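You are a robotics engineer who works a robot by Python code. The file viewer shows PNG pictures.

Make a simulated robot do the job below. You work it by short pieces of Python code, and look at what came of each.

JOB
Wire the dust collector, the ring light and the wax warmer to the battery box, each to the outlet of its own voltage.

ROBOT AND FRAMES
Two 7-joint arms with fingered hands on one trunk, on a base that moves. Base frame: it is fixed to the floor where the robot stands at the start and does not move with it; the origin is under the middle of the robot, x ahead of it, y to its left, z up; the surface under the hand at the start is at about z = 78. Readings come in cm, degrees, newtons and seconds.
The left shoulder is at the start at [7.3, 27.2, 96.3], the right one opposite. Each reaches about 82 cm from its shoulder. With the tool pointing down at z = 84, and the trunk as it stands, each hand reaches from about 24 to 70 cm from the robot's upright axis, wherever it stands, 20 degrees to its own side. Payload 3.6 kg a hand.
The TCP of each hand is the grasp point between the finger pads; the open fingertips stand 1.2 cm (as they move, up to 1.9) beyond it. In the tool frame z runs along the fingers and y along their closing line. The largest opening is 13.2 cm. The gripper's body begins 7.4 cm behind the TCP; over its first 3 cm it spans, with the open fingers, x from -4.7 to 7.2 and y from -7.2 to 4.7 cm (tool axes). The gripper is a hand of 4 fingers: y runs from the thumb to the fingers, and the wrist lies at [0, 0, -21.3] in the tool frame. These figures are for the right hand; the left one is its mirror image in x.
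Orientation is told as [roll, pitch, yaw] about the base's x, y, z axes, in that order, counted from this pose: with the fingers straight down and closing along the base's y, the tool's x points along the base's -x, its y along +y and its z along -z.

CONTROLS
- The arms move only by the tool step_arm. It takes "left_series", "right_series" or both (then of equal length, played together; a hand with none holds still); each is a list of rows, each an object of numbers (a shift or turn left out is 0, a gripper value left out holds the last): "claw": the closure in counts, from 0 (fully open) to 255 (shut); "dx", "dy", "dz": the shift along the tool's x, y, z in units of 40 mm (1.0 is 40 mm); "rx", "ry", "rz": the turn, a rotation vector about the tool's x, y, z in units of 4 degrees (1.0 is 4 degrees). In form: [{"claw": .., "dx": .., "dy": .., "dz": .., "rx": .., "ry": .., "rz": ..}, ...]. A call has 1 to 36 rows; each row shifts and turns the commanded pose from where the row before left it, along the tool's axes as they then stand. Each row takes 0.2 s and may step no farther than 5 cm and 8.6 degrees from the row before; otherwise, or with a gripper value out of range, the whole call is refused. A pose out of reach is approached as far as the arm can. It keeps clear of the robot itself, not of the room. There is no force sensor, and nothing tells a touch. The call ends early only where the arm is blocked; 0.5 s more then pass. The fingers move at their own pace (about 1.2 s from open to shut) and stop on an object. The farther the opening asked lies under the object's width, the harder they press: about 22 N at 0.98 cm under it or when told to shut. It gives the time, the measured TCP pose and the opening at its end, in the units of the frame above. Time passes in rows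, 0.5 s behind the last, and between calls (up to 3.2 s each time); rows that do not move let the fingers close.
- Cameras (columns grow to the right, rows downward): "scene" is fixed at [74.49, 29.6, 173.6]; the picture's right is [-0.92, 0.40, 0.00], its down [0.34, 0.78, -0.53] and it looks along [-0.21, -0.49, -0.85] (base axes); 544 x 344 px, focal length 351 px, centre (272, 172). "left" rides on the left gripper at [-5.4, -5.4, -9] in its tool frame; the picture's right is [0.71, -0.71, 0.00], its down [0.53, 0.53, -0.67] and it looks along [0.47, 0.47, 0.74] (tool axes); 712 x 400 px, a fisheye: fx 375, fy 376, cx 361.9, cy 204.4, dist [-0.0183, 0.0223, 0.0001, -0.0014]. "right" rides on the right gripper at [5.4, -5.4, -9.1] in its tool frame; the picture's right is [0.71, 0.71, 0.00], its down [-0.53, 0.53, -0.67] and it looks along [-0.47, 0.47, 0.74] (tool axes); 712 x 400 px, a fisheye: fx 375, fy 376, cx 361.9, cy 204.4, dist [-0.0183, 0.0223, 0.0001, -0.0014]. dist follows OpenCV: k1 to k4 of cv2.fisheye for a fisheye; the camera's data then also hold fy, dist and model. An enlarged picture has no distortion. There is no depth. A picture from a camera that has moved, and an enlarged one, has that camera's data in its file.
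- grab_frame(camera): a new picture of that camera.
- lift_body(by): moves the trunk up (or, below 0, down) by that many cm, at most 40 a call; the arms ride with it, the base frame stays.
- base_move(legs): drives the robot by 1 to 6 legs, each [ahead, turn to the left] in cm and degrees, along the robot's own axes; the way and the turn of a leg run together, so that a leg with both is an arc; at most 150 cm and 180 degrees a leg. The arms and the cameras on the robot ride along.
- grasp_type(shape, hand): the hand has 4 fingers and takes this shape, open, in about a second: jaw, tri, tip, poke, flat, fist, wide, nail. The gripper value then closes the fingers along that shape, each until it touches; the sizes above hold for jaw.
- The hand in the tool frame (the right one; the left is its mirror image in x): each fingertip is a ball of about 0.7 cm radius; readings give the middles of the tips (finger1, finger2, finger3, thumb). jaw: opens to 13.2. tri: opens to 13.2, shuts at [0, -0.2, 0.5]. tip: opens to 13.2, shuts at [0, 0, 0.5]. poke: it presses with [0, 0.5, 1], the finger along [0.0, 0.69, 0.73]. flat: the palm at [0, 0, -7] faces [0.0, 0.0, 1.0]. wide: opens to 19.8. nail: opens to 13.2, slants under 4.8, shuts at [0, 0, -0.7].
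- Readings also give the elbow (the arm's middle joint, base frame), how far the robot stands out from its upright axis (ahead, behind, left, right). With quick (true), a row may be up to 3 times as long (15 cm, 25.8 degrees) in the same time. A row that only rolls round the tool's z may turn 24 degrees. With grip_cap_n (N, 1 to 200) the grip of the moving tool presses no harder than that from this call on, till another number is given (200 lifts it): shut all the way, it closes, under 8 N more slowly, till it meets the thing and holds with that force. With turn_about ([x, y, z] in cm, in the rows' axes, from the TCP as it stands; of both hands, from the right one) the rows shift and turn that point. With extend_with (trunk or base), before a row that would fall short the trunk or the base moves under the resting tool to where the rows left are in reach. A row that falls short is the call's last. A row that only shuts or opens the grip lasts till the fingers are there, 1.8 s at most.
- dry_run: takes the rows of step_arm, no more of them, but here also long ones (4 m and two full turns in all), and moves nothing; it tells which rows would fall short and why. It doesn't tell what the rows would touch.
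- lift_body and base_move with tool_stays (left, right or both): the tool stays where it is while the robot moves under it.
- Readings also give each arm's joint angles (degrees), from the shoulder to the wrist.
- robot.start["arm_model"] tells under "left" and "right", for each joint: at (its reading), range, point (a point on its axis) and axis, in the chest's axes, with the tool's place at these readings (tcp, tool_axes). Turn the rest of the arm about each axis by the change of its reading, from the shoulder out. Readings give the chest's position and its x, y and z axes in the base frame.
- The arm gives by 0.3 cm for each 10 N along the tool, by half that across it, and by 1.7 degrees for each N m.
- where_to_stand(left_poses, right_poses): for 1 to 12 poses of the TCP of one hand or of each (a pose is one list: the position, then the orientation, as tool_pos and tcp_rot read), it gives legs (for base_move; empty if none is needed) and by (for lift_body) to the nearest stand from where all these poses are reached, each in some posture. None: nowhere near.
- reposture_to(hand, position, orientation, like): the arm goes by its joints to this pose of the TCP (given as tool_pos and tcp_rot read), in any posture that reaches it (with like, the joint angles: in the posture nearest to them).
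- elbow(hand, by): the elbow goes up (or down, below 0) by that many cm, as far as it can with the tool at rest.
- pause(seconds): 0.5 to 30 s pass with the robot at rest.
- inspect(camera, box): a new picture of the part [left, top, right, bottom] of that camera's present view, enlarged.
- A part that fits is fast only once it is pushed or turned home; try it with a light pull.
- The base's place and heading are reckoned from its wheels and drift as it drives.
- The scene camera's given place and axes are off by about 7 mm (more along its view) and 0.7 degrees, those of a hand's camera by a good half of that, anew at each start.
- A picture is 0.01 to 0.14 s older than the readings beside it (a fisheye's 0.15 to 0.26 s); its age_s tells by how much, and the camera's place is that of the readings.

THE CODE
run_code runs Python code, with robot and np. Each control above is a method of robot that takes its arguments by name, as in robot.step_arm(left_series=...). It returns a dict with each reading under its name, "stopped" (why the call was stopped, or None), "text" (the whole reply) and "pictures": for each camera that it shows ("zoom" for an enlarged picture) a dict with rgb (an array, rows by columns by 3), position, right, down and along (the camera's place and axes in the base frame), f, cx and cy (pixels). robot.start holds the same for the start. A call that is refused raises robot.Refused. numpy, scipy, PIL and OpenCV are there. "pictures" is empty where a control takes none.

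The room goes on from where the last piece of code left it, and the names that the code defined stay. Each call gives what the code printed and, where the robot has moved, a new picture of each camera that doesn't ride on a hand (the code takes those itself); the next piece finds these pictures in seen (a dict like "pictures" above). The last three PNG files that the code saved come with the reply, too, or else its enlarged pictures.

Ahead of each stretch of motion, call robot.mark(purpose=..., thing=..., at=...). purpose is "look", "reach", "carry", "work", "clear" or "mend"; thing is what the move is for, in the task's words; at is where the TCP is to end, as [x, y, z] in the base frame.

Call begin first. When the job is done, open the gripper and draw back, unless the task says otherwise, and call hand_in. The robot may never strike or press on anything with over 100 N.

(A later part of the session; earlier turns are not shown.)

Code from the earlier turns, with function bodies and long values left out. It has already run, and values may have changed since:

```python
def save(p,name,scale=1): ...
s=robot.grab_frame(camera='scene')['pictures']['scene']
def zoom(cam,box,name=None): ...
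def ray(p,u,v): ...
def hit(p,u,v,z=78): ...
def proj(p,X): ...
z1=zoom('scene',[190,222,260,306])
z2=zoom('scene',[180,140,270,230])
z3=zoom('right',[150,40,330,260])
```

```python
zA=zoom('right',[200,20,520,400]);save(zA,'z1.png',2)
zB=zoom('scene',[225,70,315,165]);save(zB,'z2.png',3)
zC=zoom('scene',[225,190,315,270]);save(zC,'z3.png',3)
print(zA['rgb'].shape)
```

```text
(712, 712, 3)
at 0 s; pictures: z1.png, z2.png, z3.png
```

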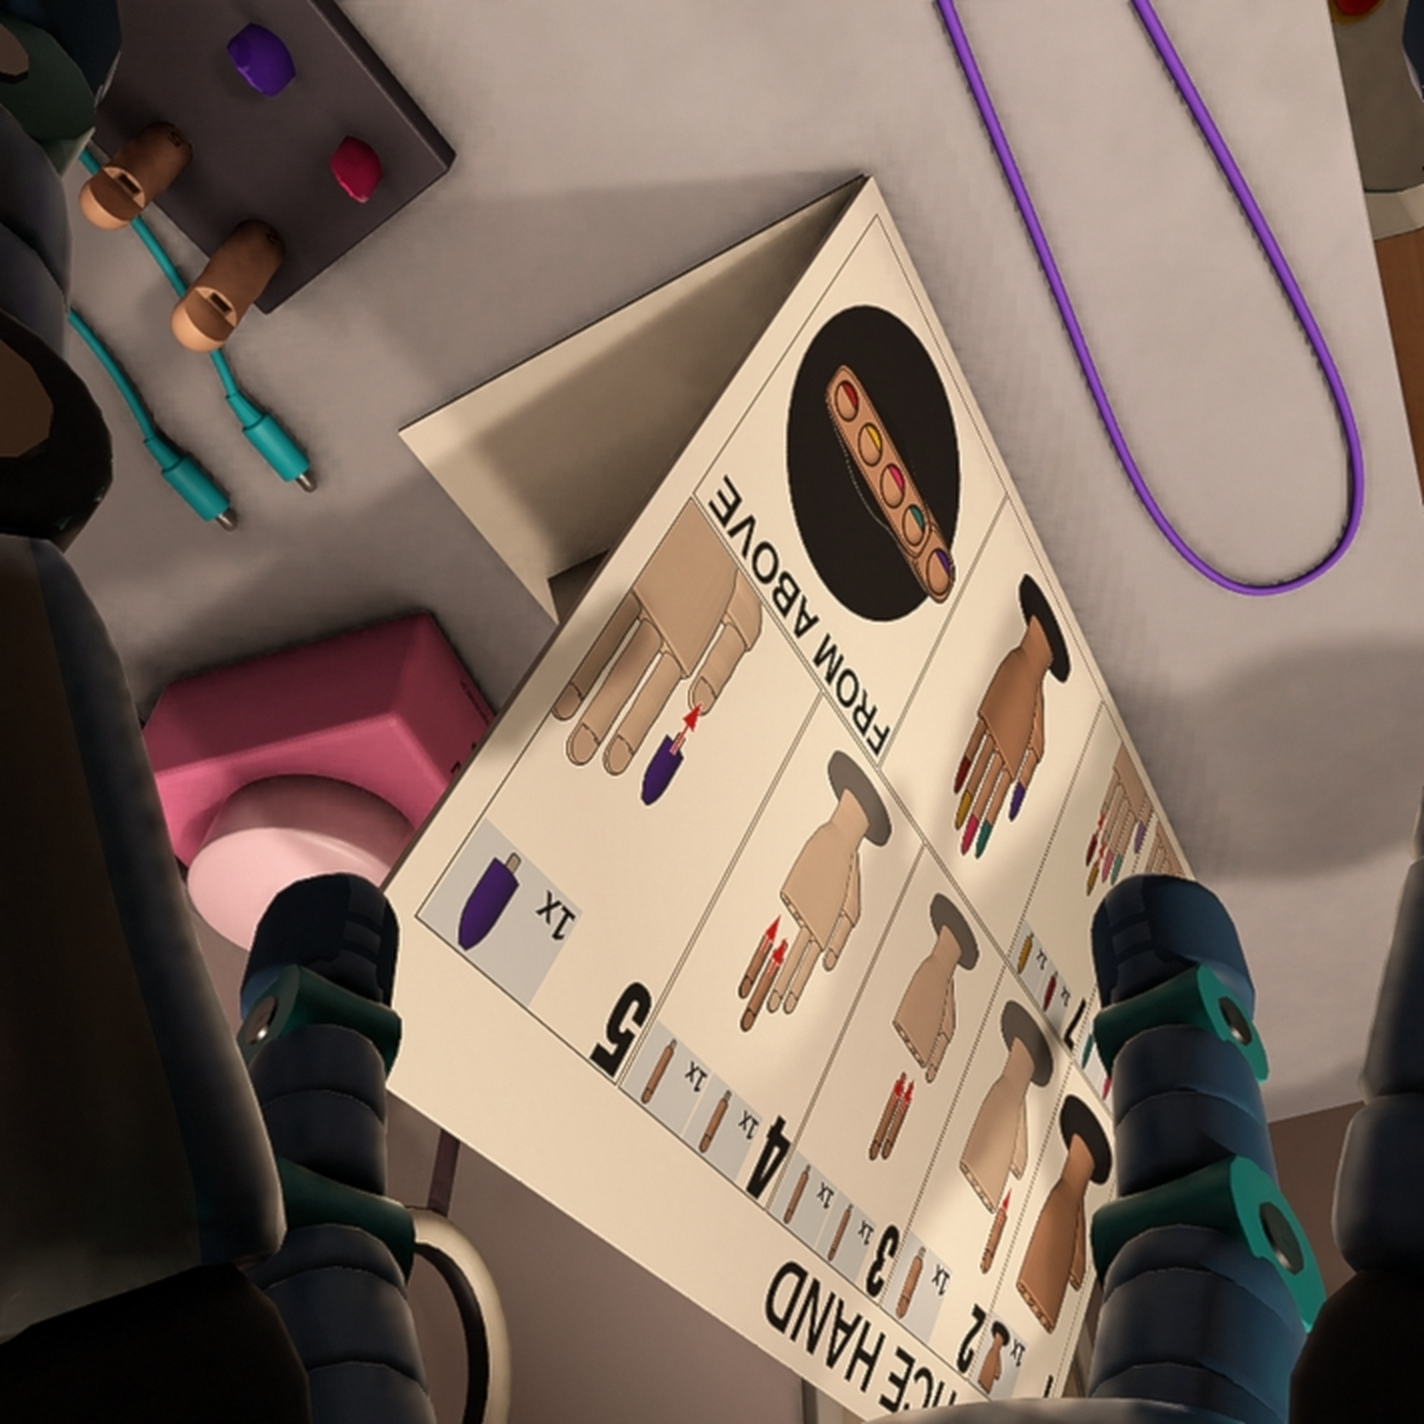

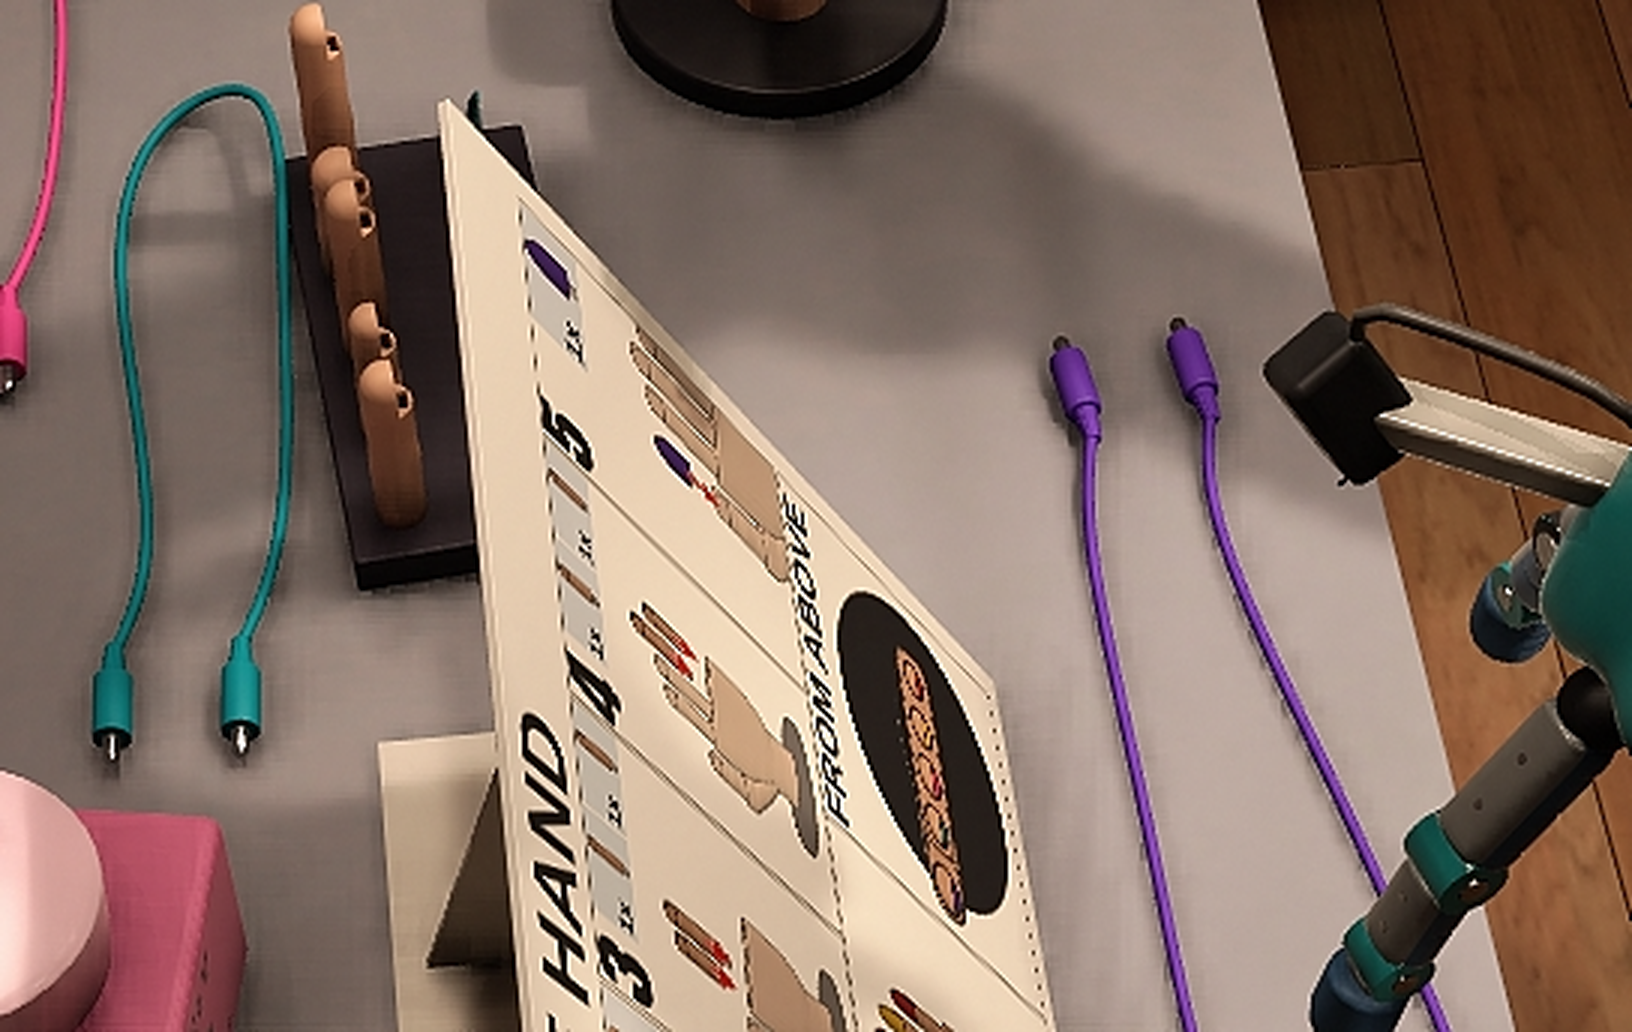

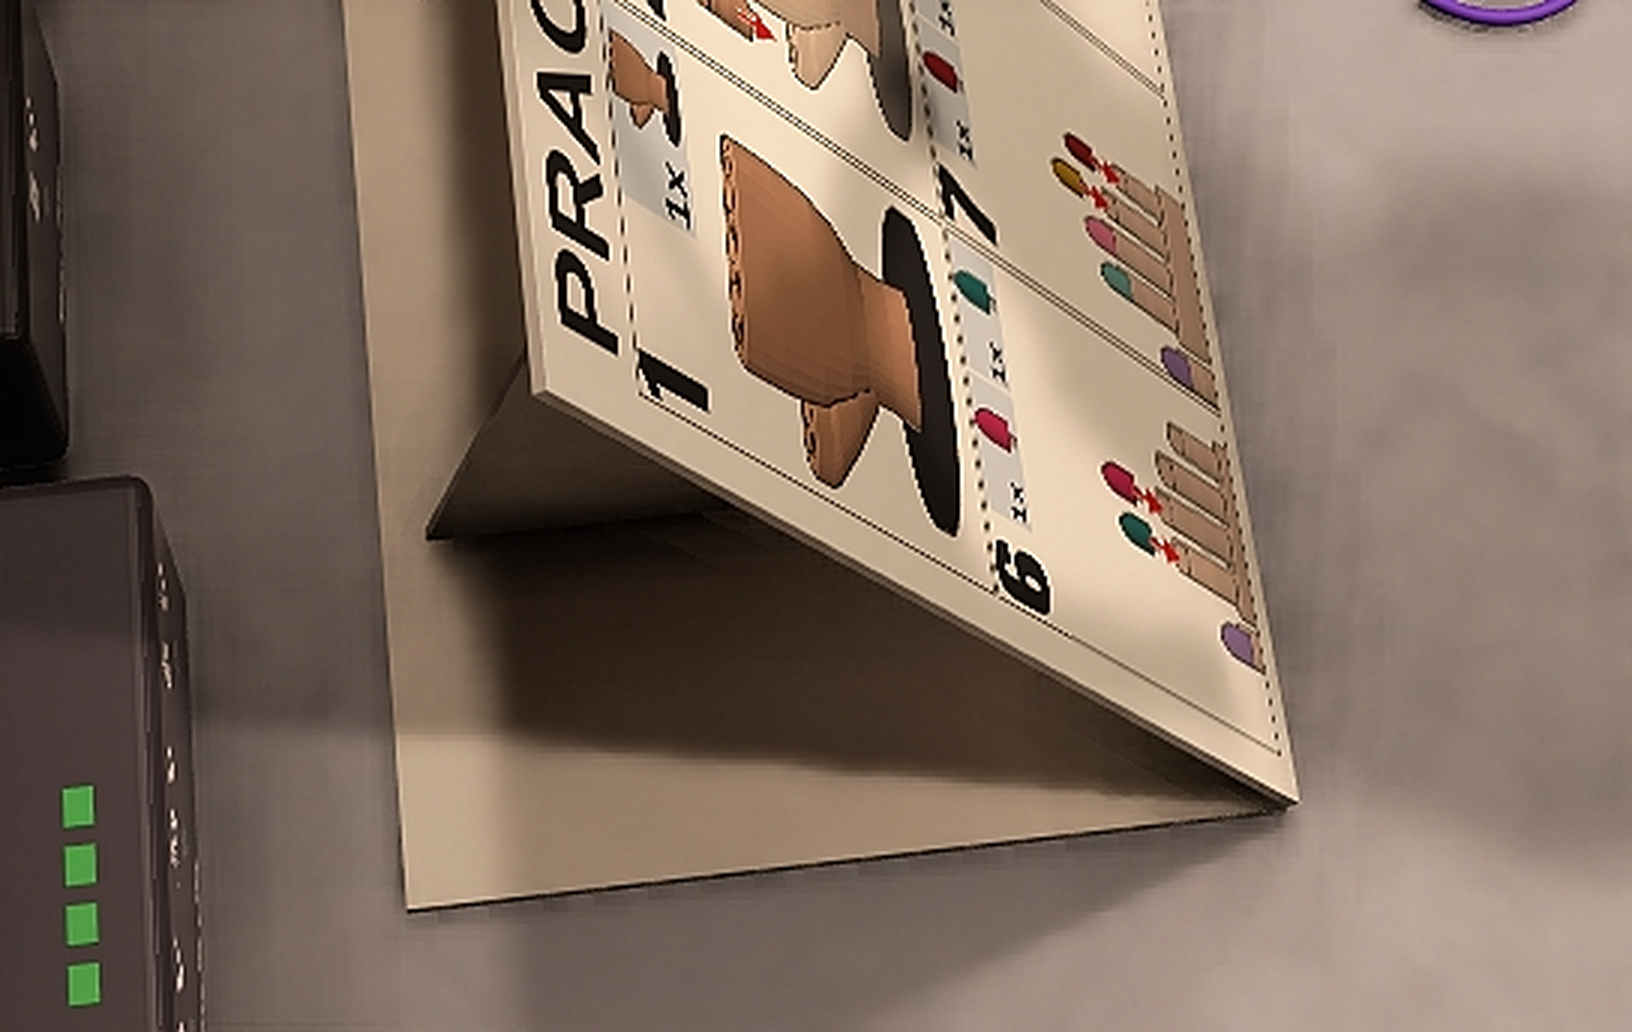

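```python
def tri(obs):
    A=np.zeros((3,3));b=np.zeros(3);rs=[]
    for p,u,v in obs:
        d=ray(p,u,v);o=np.array(p['position']);M=np.eye(3)-np.outer(d,d);A+=M;b+=M@o;rs.append((M,o))
    X=np.linalg.solve(A,b)
    return X,[round(float(np.linalg.norm(M@(X-o))),2) for M,o in rs]
TH=np.radians(-17.2)
U=np.array([np.cos(TH),np.sin(TH),0]);V=np.array([-np.sin(TH),np.cos(TH),0]);Z=np.array([0,0,1.])
def T(X): return np.array([X@U,X@V,X[2]])
def B(t): return t[0]*U+t[1]*V+t[2]*Z
pairs=dict(plate=((399,432),(379,743)),botR=((872,177),(993,682)),fr5=((415,915),(520,200)),strut=((548,579),(428,966)),tealA=((232,526),(112,760)),tealB=((311,488),(241,755)),tray=((268,312),(360,588)),waxtop=((397,715),(216,820)),fingtop=((192,325),(378,372)))
for n,(a,b) in pairs.items():
    X,e=tri([(zA,a[0]/2,a[1]/2),(zB,b[0]/3,b[1]/3)]);print(n,X.round(1),T(X).round(1),e)
for n,(u,v) in dict(plateL=(408,910),botL=(1297,802),strutL=(428,538)).items(): print(n,T(hit(zC,u/3,v/3,78.3)).round(1))
for z in (100,102,104,106,108):
    print(z,T(hit(zC,533/3,394/3,z)).round(1),T(hit(zB,440/3,103/3,z)).round(1))
```

```text
plate [ 58.8 -42.3  79.2] [ 68.7 -23.   79.2] [0.1, 0.1]
botR [ 40.5 -36.9  79.3] [ 49.6 -23.3  79.3] [0.04, 0.04]
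fr5 [ 53.5 -39.8 102.6] [ 62.9 -22.2 102.6] [0.07, 0.07]
strut [ 60.3 -34.   79. ] [ 67.6 -14.7  79. ] [0.08, 0.08]
tealA [ 66.6 -44.6  79.6] [ 76.8 -22.9  79.6] [0.15, 0.15]
tealB [ 62.9 -43.3  79.6] [ 72.9 -22.8  79.6] [0.08, 0.08]
tray [ 57.5 -48.   79.9] [ 69.1 -28.9  79.9] [0.12, 0.12]
waxtop [ 65.  -36.6  85.6] [ 72.9 -15.8  85.6] [0.18, 0.18]
fingtop [ 55.3 -49.8  86.9] [ 67.5 -31.2  86.9] [0.12, 0.12]
plateL [68.3 18.8 78.3]
botL [49.  18.5 78.3]
strutL [67.4 10.4 78.3]
100 [ 64.3  17.  100. ] [ 64.7 -28.6 100. ]
102 [ 64.2  17.9 102. ] [ 64.7 -26.5 102. ]
104 [ 64.2  18.8 104. ] [ 64.6 -24.3 104. ]
106 [ 64.1  19.7 106. ] [ 64.6 -22.2 106. ]
108 [ 64.1  20.6 108. ] [ 64.5 -20.  108. ]
at 0 s; pictures: none, as the robot has not moved
```

```python
robot.mark(purpose="reach",thing="plug of the purple cable",at=[32,-48,80])
r=robot.grasp_type(shape='nail',hand='right')
print(r['text'])
z=zoom('scene',[240,0,330,80]);save(z,'z1.png',2)
save(robot.grab_frame(camera='right')['pictures']['right'],'r.png',2)
```

```text
clock: 0.9
left_tool_pos: [41.58, -4.68, 110.78]
left_tcp_rot: [-0.1, 0.1, 0.1]
left_grip_width: 13.19
left_shape: jaw
left_fingertips: [[-7.28, -0.03, 0.45], [-0.06, 7.28, 0.51], [7.3, 0.04, 0.49], [0.01, -7.3, 0.54]]
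left_joint angles: [150.4, 16.3, -88.1, 35.4, -44.1, 115.2, -31.0]
left_elbow: [26.81, 16.06, 118.37]
right_tool_pos: [39.93, -44.23, 108.66]
right_tcp_rot: [0.0, 0.0, -0.1]
right_grip_width: 13.2
right_shape: nail
right_fingertips: [[9.5, 0.08, -0.72], [0.01, 7.24, 0.43], [-9.39, -0.08, -0.66], [-0.02, -7.23, 0.47]]
right_joint angles: [168.8, 84.7, -130.4, 78.4, -53.9, 115.1, 108.1]
right_elbow: [15.27, -50.0, 116.48]
trunk travel left (down, up): [-20.8, 46.7]
robot x, y, heading: [-0.04, 0.34, 0.1]
stands out: [50.3, 25.0, 34.5, 57.3]
chest position: [3.84, -0.05, 93.16]
chest axes: [[0.9837, 0.0001, -0.1796], [-0.0001, 1.0, 0.0001], [0.1796, -0.0001, 0.9837]]
at 1 s; pictures: scene, z1.png, r.png
```

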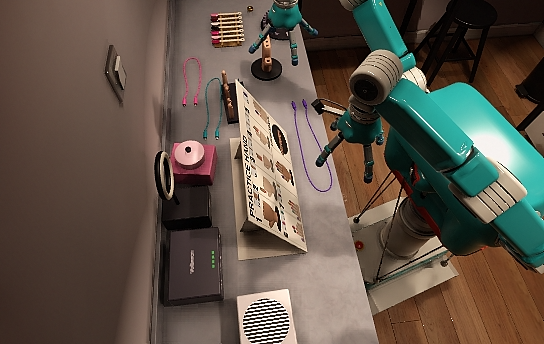

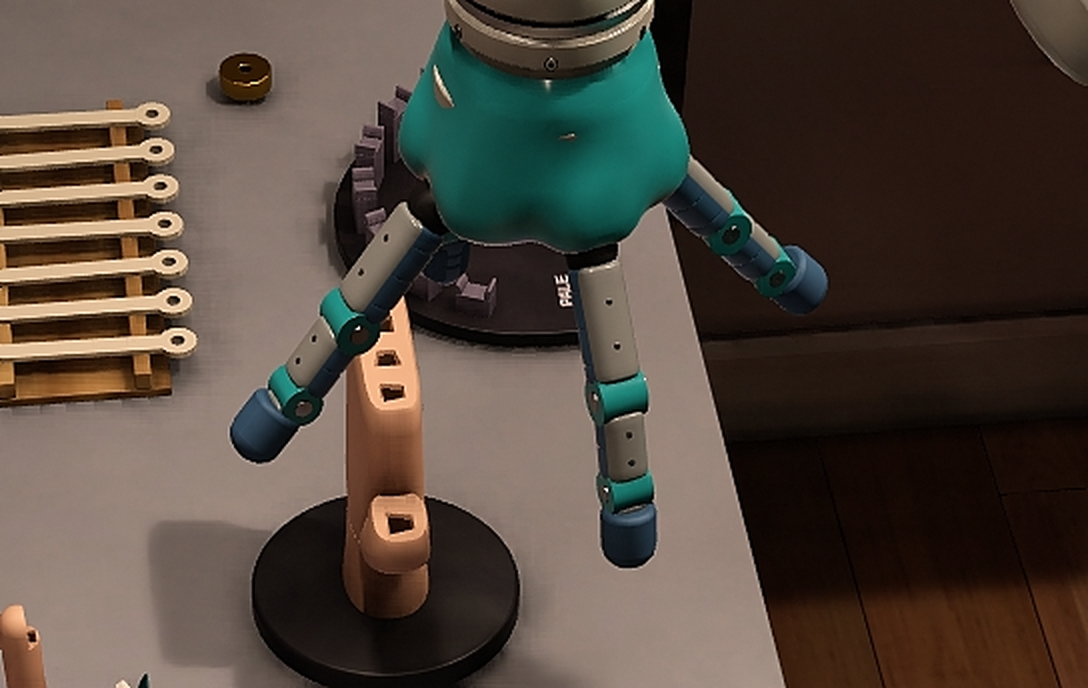

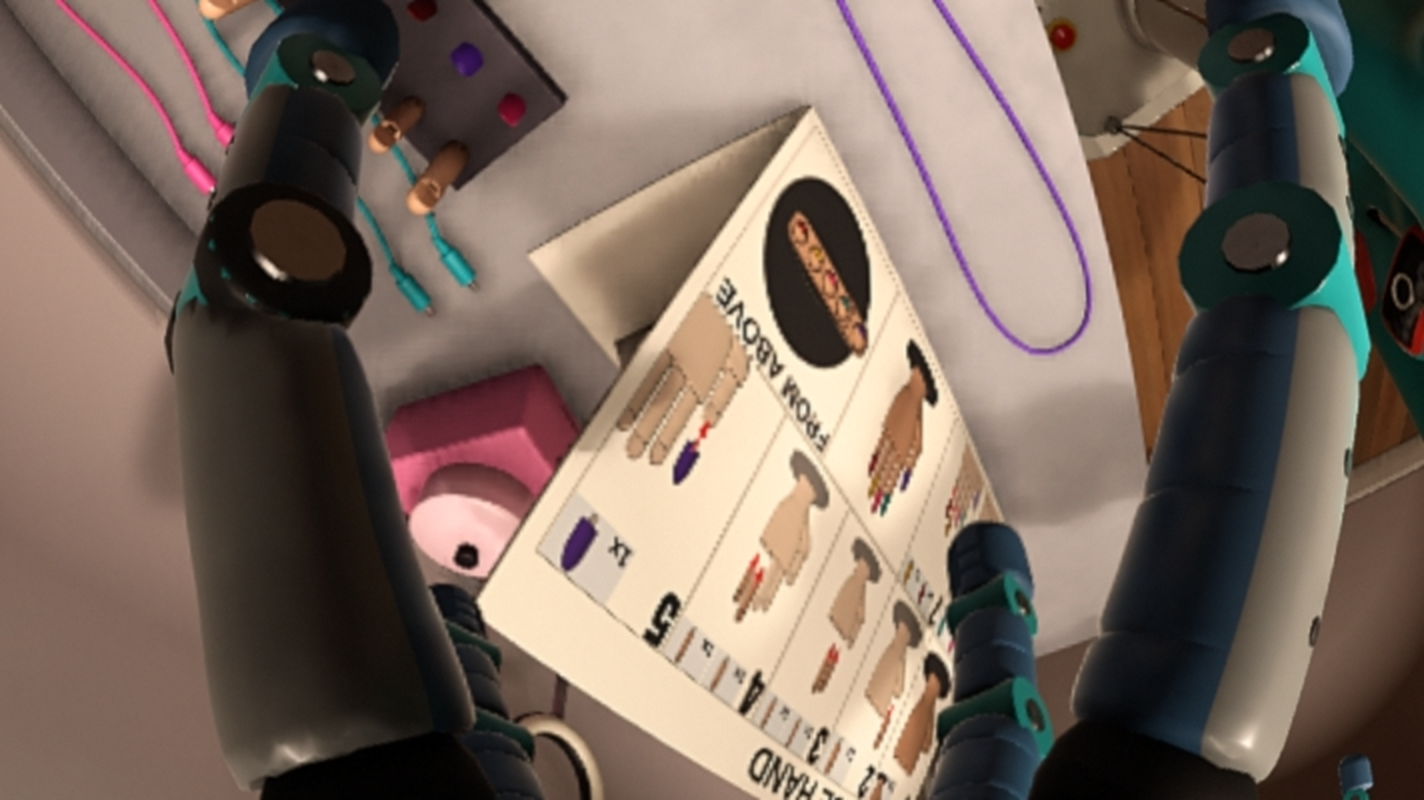

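```python
from scipy.spatial.transform import Rotation as Rot
R0=np.diag([-1.,1,-1])
def rpy2R(rpy): return Rot.from_euler('xyz',rpy,degrees=True).as_matrix()@R0
def R2rpy(R): return Rot.from_matrix(R@R0).as_euler('xyz',degrees=True)
def pose(r,h): return np.array(r[h+'_tool_pos'],float),rpy2R(r[h+'_tcp_rot'])
g=robot.grab_frame(camera='right'); print(g.keys())
pr=g['pictures']['right']
p,R=pose(r,'right')
def totool(pic,p,R):
    q=dict(pic); q['position']=R.T@(pic['position']-p)
    for k in('right','down','along'): q[k]=R.T@pic[k]
    return q
pt=totool(pr,p,R); print(pt['position'],pt['along'])
def hitplane(pic,u,v,n,c):
    d=ray(pic,u,v);o=np.array(pic['position']);n=np.array(n,float);return o+d*(c-o@n)/(d@n)
for off in (0.7,0.8,0.9):
  print(off,'thumb',[hitplane(pt,u/2,v/2,[1,0,0],off).round(2) for u,v in[(286,246),(334,66)]])
  print('f1 spare',[hitplane(pt,u/2,v/2,[0,1,0],-off).round(2) for u,v in[(1255,240),(1250,44)]])
  print('f1 open',[hitplane(pt,u/2,v/2,[0,1,0],-off).round(2) for u,v in[(1210,247),(1156,74)]])
z=zoom('scene',[305,30,445,190]);save(z,'z1.png',3)
zh=zoom('scene',[310,95,395,190]);save(zh,'z2.png',3)
```

```text
dict_keys(['stopped', 'text', 'taken', 'pictures'])
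[ 5.32044494 -5.47929427 -9.38      ] [-0.47077618  0.47242238  0.7451    ]
0.7 thumb [array([ 0.7 , -6.26, -4.22]), array([ 0.7 , -7.39, -1.16])]
f1 spare [array([ 6.83, -0.7 , -4.68]), array([ 8.58, -0.7 , -2.29])]
f1 open [array([ 6.48, -0.7 , -4.43]), array([ 7.55, -0.7 , -1.63])]
0.8 thumb [array([ 0.8 , -6.24, -4.33]), array([ 0.8 , -7.35, -1.33])]
f1 spare [array([ 6.8 , -0.8 , -4.78]), array([ 8.51, -0.8 , -2.44])]
f1 open [array([ 6.45, -0.8 , -4.54]), array([ 7.51, -0.8 , -1.79])]
0.9 thumb [array([ 0.9 , -6.22, -4.44]), array([ 0.9 , -7.31, -1.51])]
f1 spare [array([ 6.77, -0.9 , -4.88]), array([ 8.44, -0.9 , -2.59])]
f1 open [array([ 6.43, -0.9 , -4.64]), array([ 7.46, -0.9 , -1.96])]
at 1 s; pictures: z1.png, z2.png
```

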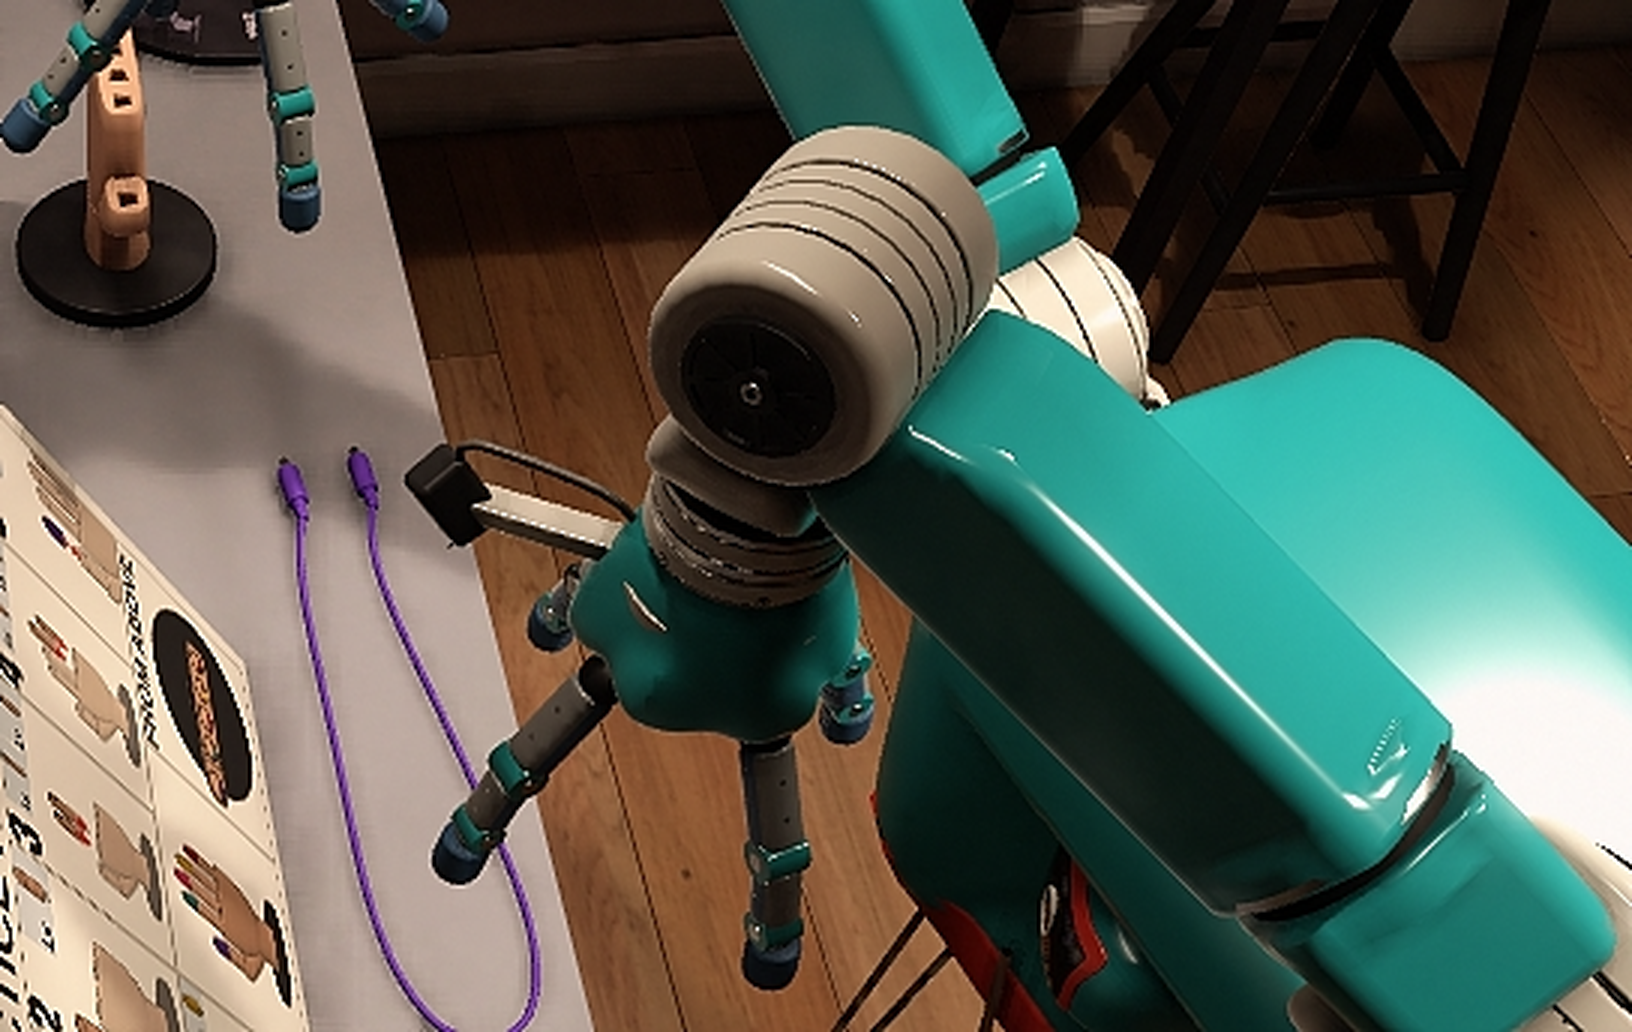

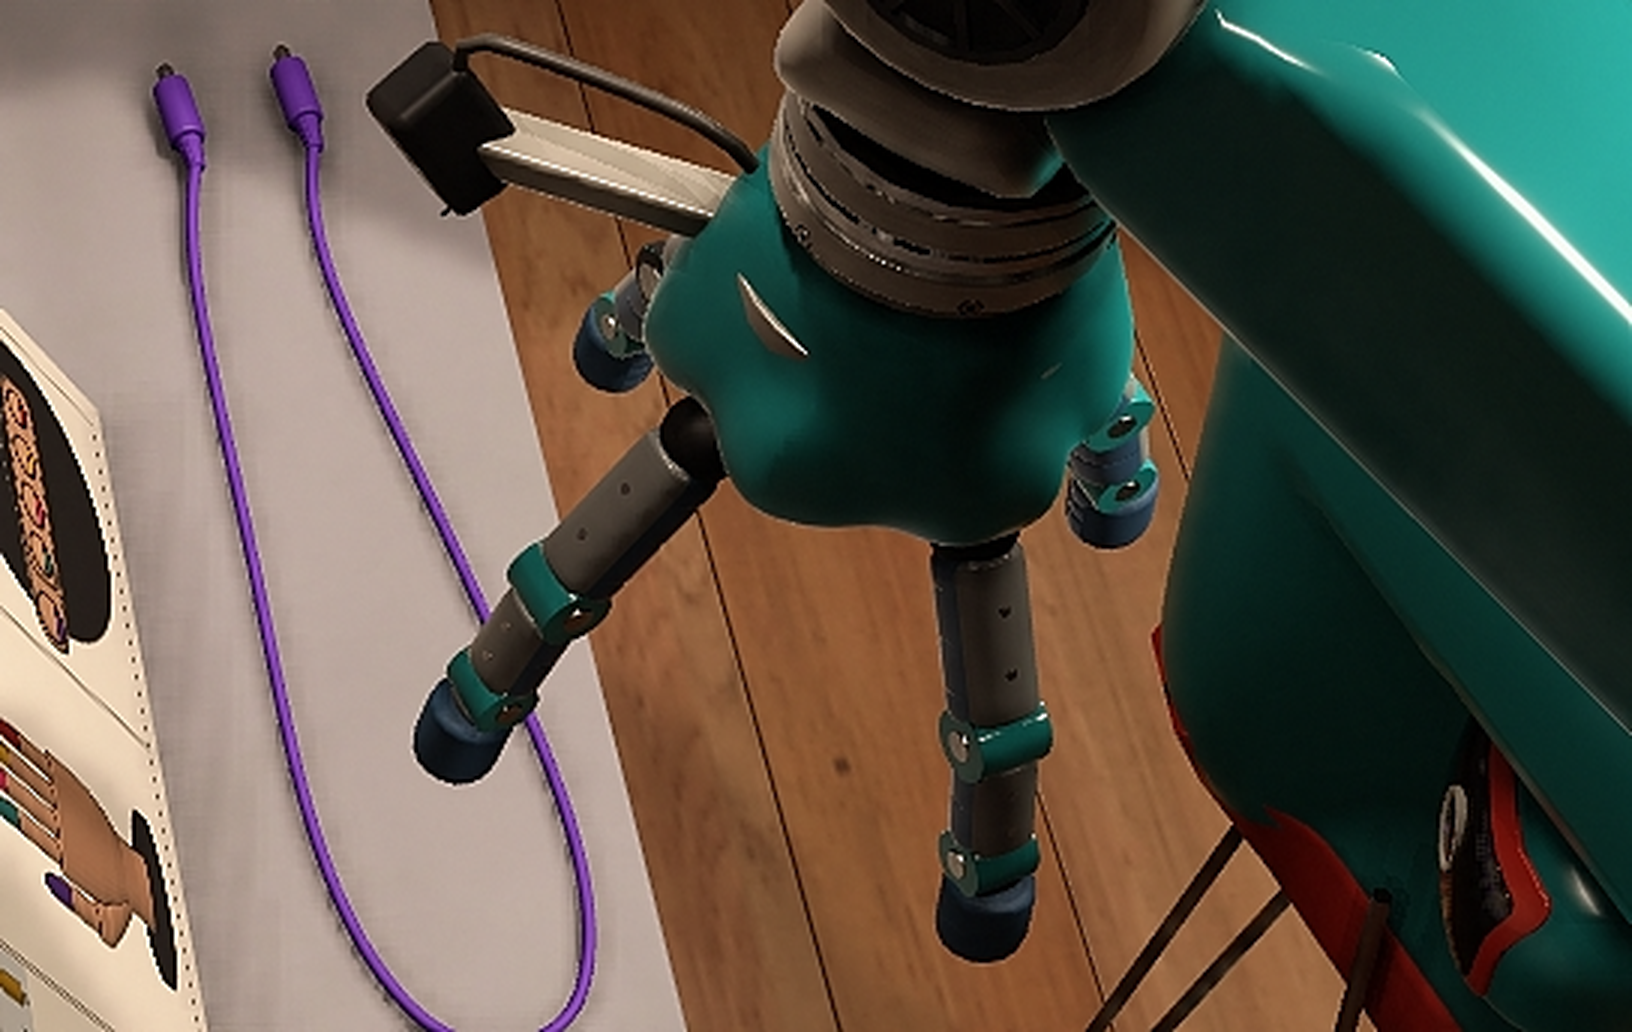

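```python
zBat=zoom('scene',[190,222,260,306]); zDev=zoom('scene',[180,140,270,230]); zD=zoom('left',[0,0,160,100])
ZT=78.9
def vert(pic,bot,top,sc,z0=ZT):
    b=hit(pic,bot[0]/sc,bot[1]/sc,z0); d=ray(pic,top[0]/sc,top[1]/sc); o=pic['position']
    t=np.linalg.lstsq(np.c_[d,-Z],b-o,rcond=None)[0]
    return T(b).round(2),round(t[1],2),round(float(np.linalg.norm(o+d*t[0]-b-Z*t[1])),2)
print('bat FL',vert(zBat,(800,960),(765,893),3))
print('ring FL',vert(zDev,(666,980),(632,872),3))
print('wax FL',vert(zDev,(676,520),(640,402),3))
print('wax FR',vert(zDev,(734,200),(700,62),3))
for h in (6,6.5,7):
    print(h,'bat',[T(hit(zBat,u/3,v/3,ZT+h)).round(1) for u,v in[(765,893),(733,60),(140,120),(112,970)]])
    print(h,'ring',[T(hit(zDev,u/3,v/3,ZT+h)).round(1) for u,v in[(632,872),(620,528),(92,930),(275,735)]])
    print(h,'wax',[T(hit(zDev,u/3,v/3,ZT+h)).round(1) for u,v in[(640,402),(700,62),(232,35)]])
# struts
print('strutL',T(hitplane(zC,525/3,358/3,V,10.6)).round(1),T(hit(zC,428/3,538/3,79.1)).round(1))
print('strutR',T(hitplane(zB,497/3,772/3,V,-14.7)).round(1))
# dust
zS=zoom('scene',[220,264,330,344])
X,e=tri([(zD,1035/2,628/2),(zS,330,108)]);print('dust top FR',T(X).round(1),e)
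print('dust vert',vert(zD,(1196,595),(1035,628),2,78.6))
for n,(u,v) in dict(FL=(740,957),BL=(0,395),FR=(1035,628)).items(): print(n,T(hit(zD,u/2,v/2,X[2])).round(1))
print('BR',T(hit(zS,107,141,X[2])).round(1))
save(zoom('scene',[140,135,230,225]),'z1.png',3)
```

```text
bat FL (array([72.68, 29.05, 78.9 ]), np.float64(6.03), 0.01)
ring FL (array([75.35,  7.83, 78.9 ]), np.float64(6.36), 0.11)
wax FL (array([74.84, -5.61, 78.9 ]), np.float64(6.15), 0.05)
wax FR (array([ 73.  , -15.96,  78.9 ]), np.float64(6.63), 0.05)
6 bat [array([72.7, 29. , 84.9]), array([72.8, 11.1, 84.9]), array([85.8, 11.1, 84.9]), array([85.5, 29.1, 84.9])]
6 ring [array([75.3,  7.6, 84.9]), array([75.5, -2. , 84.9]), array([88.1,  7.8, 84.9]), array([84. ,  3. , 84.9])]
6 wax [array([74.9, -5.7, 84.9]), array([ 73.1, -16.4,  84.9]), array([ 85.9, -18.7,  84.9])]
6.5 bat [array([72.6, 29.2, 85.4]), array([72.8, 11.3, 85.4]), array([85.7, 11.4, 85.4]), array([85.4, 29.2, 85.4])]
6.5 ring [array([75.2,  7.9, 85.4]), array([75.4, -1.7, 85.4]), array([88. ,  8. , 85.4]), array([83.8,  3.2, 85.4])]
6.5 wax [array([74.8, -5.4, 85.4]), array([ 73.1, -16.1,  85.4]), array([ 85.7, -18.3,  85.4])]
7 bat [array([72.6, 29.3, 85.9]), array([72.7, 11.6, 85.9]), array([85.5, 11.6, 85.9]), array([85.3, 29.4, 85.9])]
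7 ring [array([75.1,  8.1, 85.9]), array([75.3, -1.4, 85.9]), array([87.8,  8.2, 85.9]), array([83.7,  3.5, 85.9])]
7 wax [array([74.8, -5.1, 85.9]), array([ 73. , -15.7,  85.9]), array([ 85.6, -17.9,  85.9])]
strutL [64.7 10.6 87.8] [67.4 10.7 79.1]
strutR [ 64.9 -14.7  88.3]
dust top FR [56.3 29.4 85. ] [0.26, 0.26]
dust vert (array([56.64, 29.65, 78.6 ]), np.float64(6.03), 0.02)
FL [56. 43. 85.]
BL [68.5 43.8 85. ]
FR [56.6 29.4 85. ]
BR [68.9 30.  85. ]
at 1 s; pictures: z1.png
```

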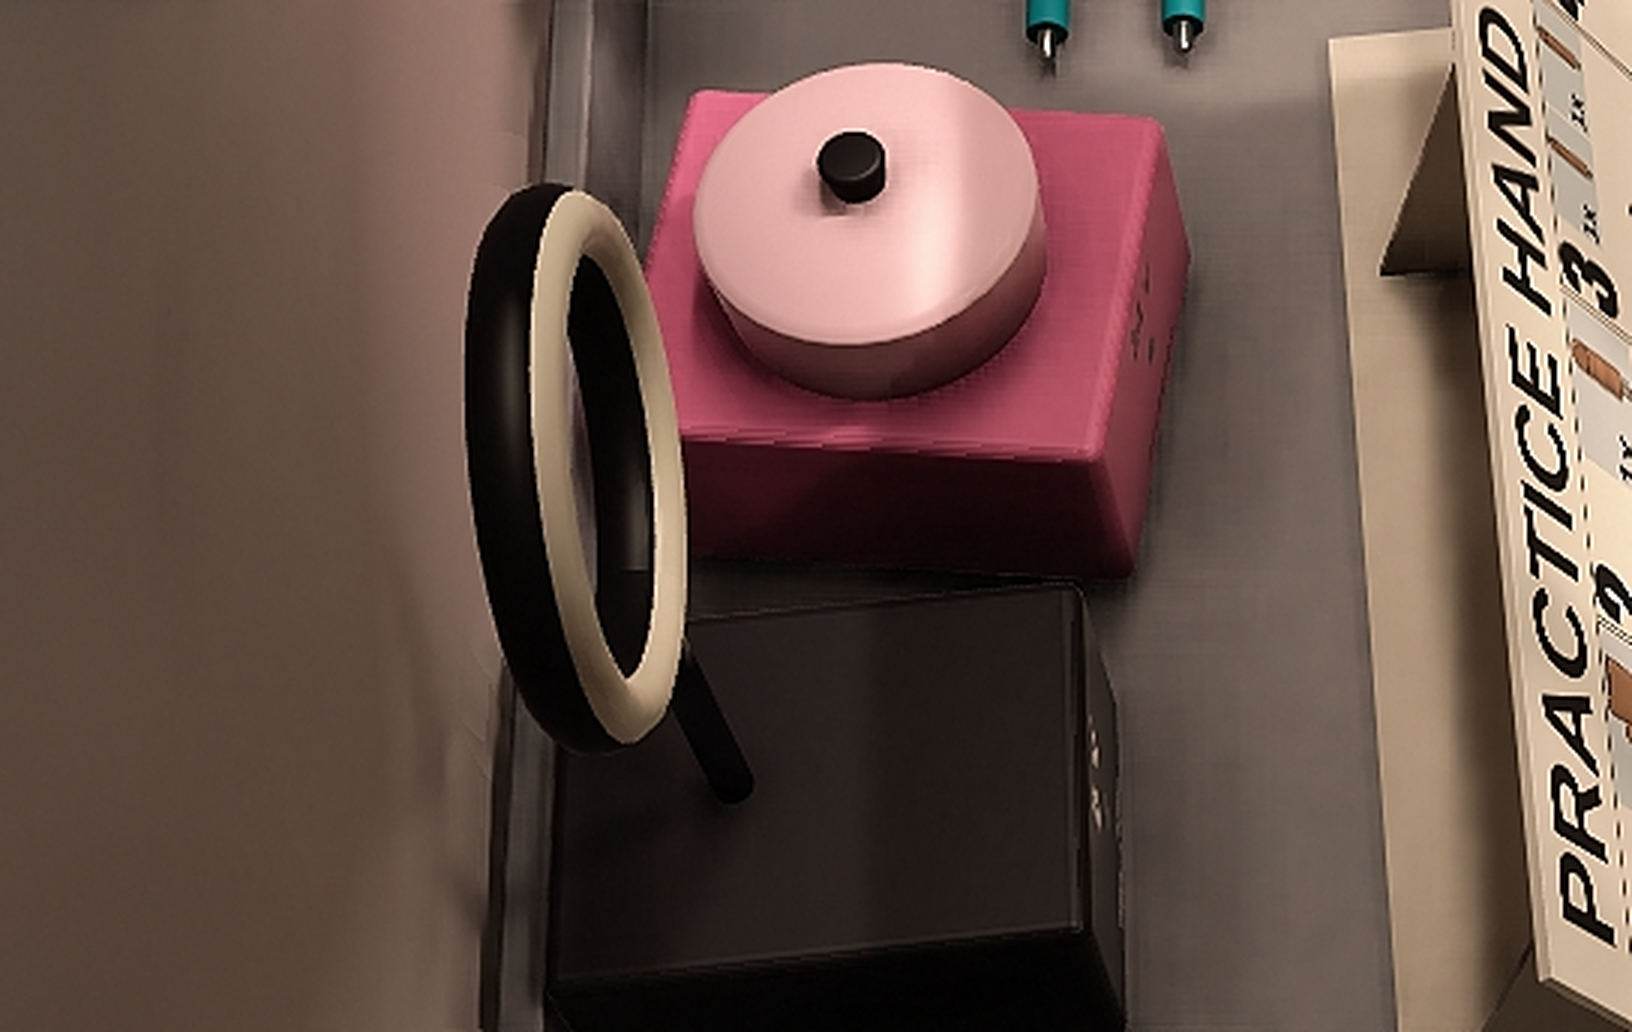

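```python
a=hit(zD,1035/2,628/2,85.0);b=hit(zD,740/2,957/2,85.0)
n=np.cross(b-a,Z);n/=np.linalg.norm(n)
for off in (0,0.15):
  print('dust socket',T(hitplane(zD,1038/2,713/2,n,a@n+off*np.sign(-(n@U))*np.sign(1))).round(2), 'bottom',T(hitplane(zD,1196/2,595/2,n,a@n)).round(2))
a=hit(zDev,640/3,402/3,85.4);b=hit(zDev,700/3,62/3,85.4);n=np.cross(b-a,Z);n/=np.linalg.norm(n)
print('wax socket',T(hitplane(zDev,693/3,293/3,n,a@n)).round(2))
zP=zoom('right',[185,115,250,165]);save(zP,'z1.png',2)
zQ=zoom('right',[80,45,130,110]);save(zQ,'z2.png',2)
```

```text
dust socket [56.38 33.69 81.39] bottom [56.57 29.44 78.94]
dust socket [56.25 33.24 81.98] bottom [56.57 29.44 78.94]
wax socket [ 73.89 -11.11  81.61]
at 1 s; pictures: z1.png, z2.png
```

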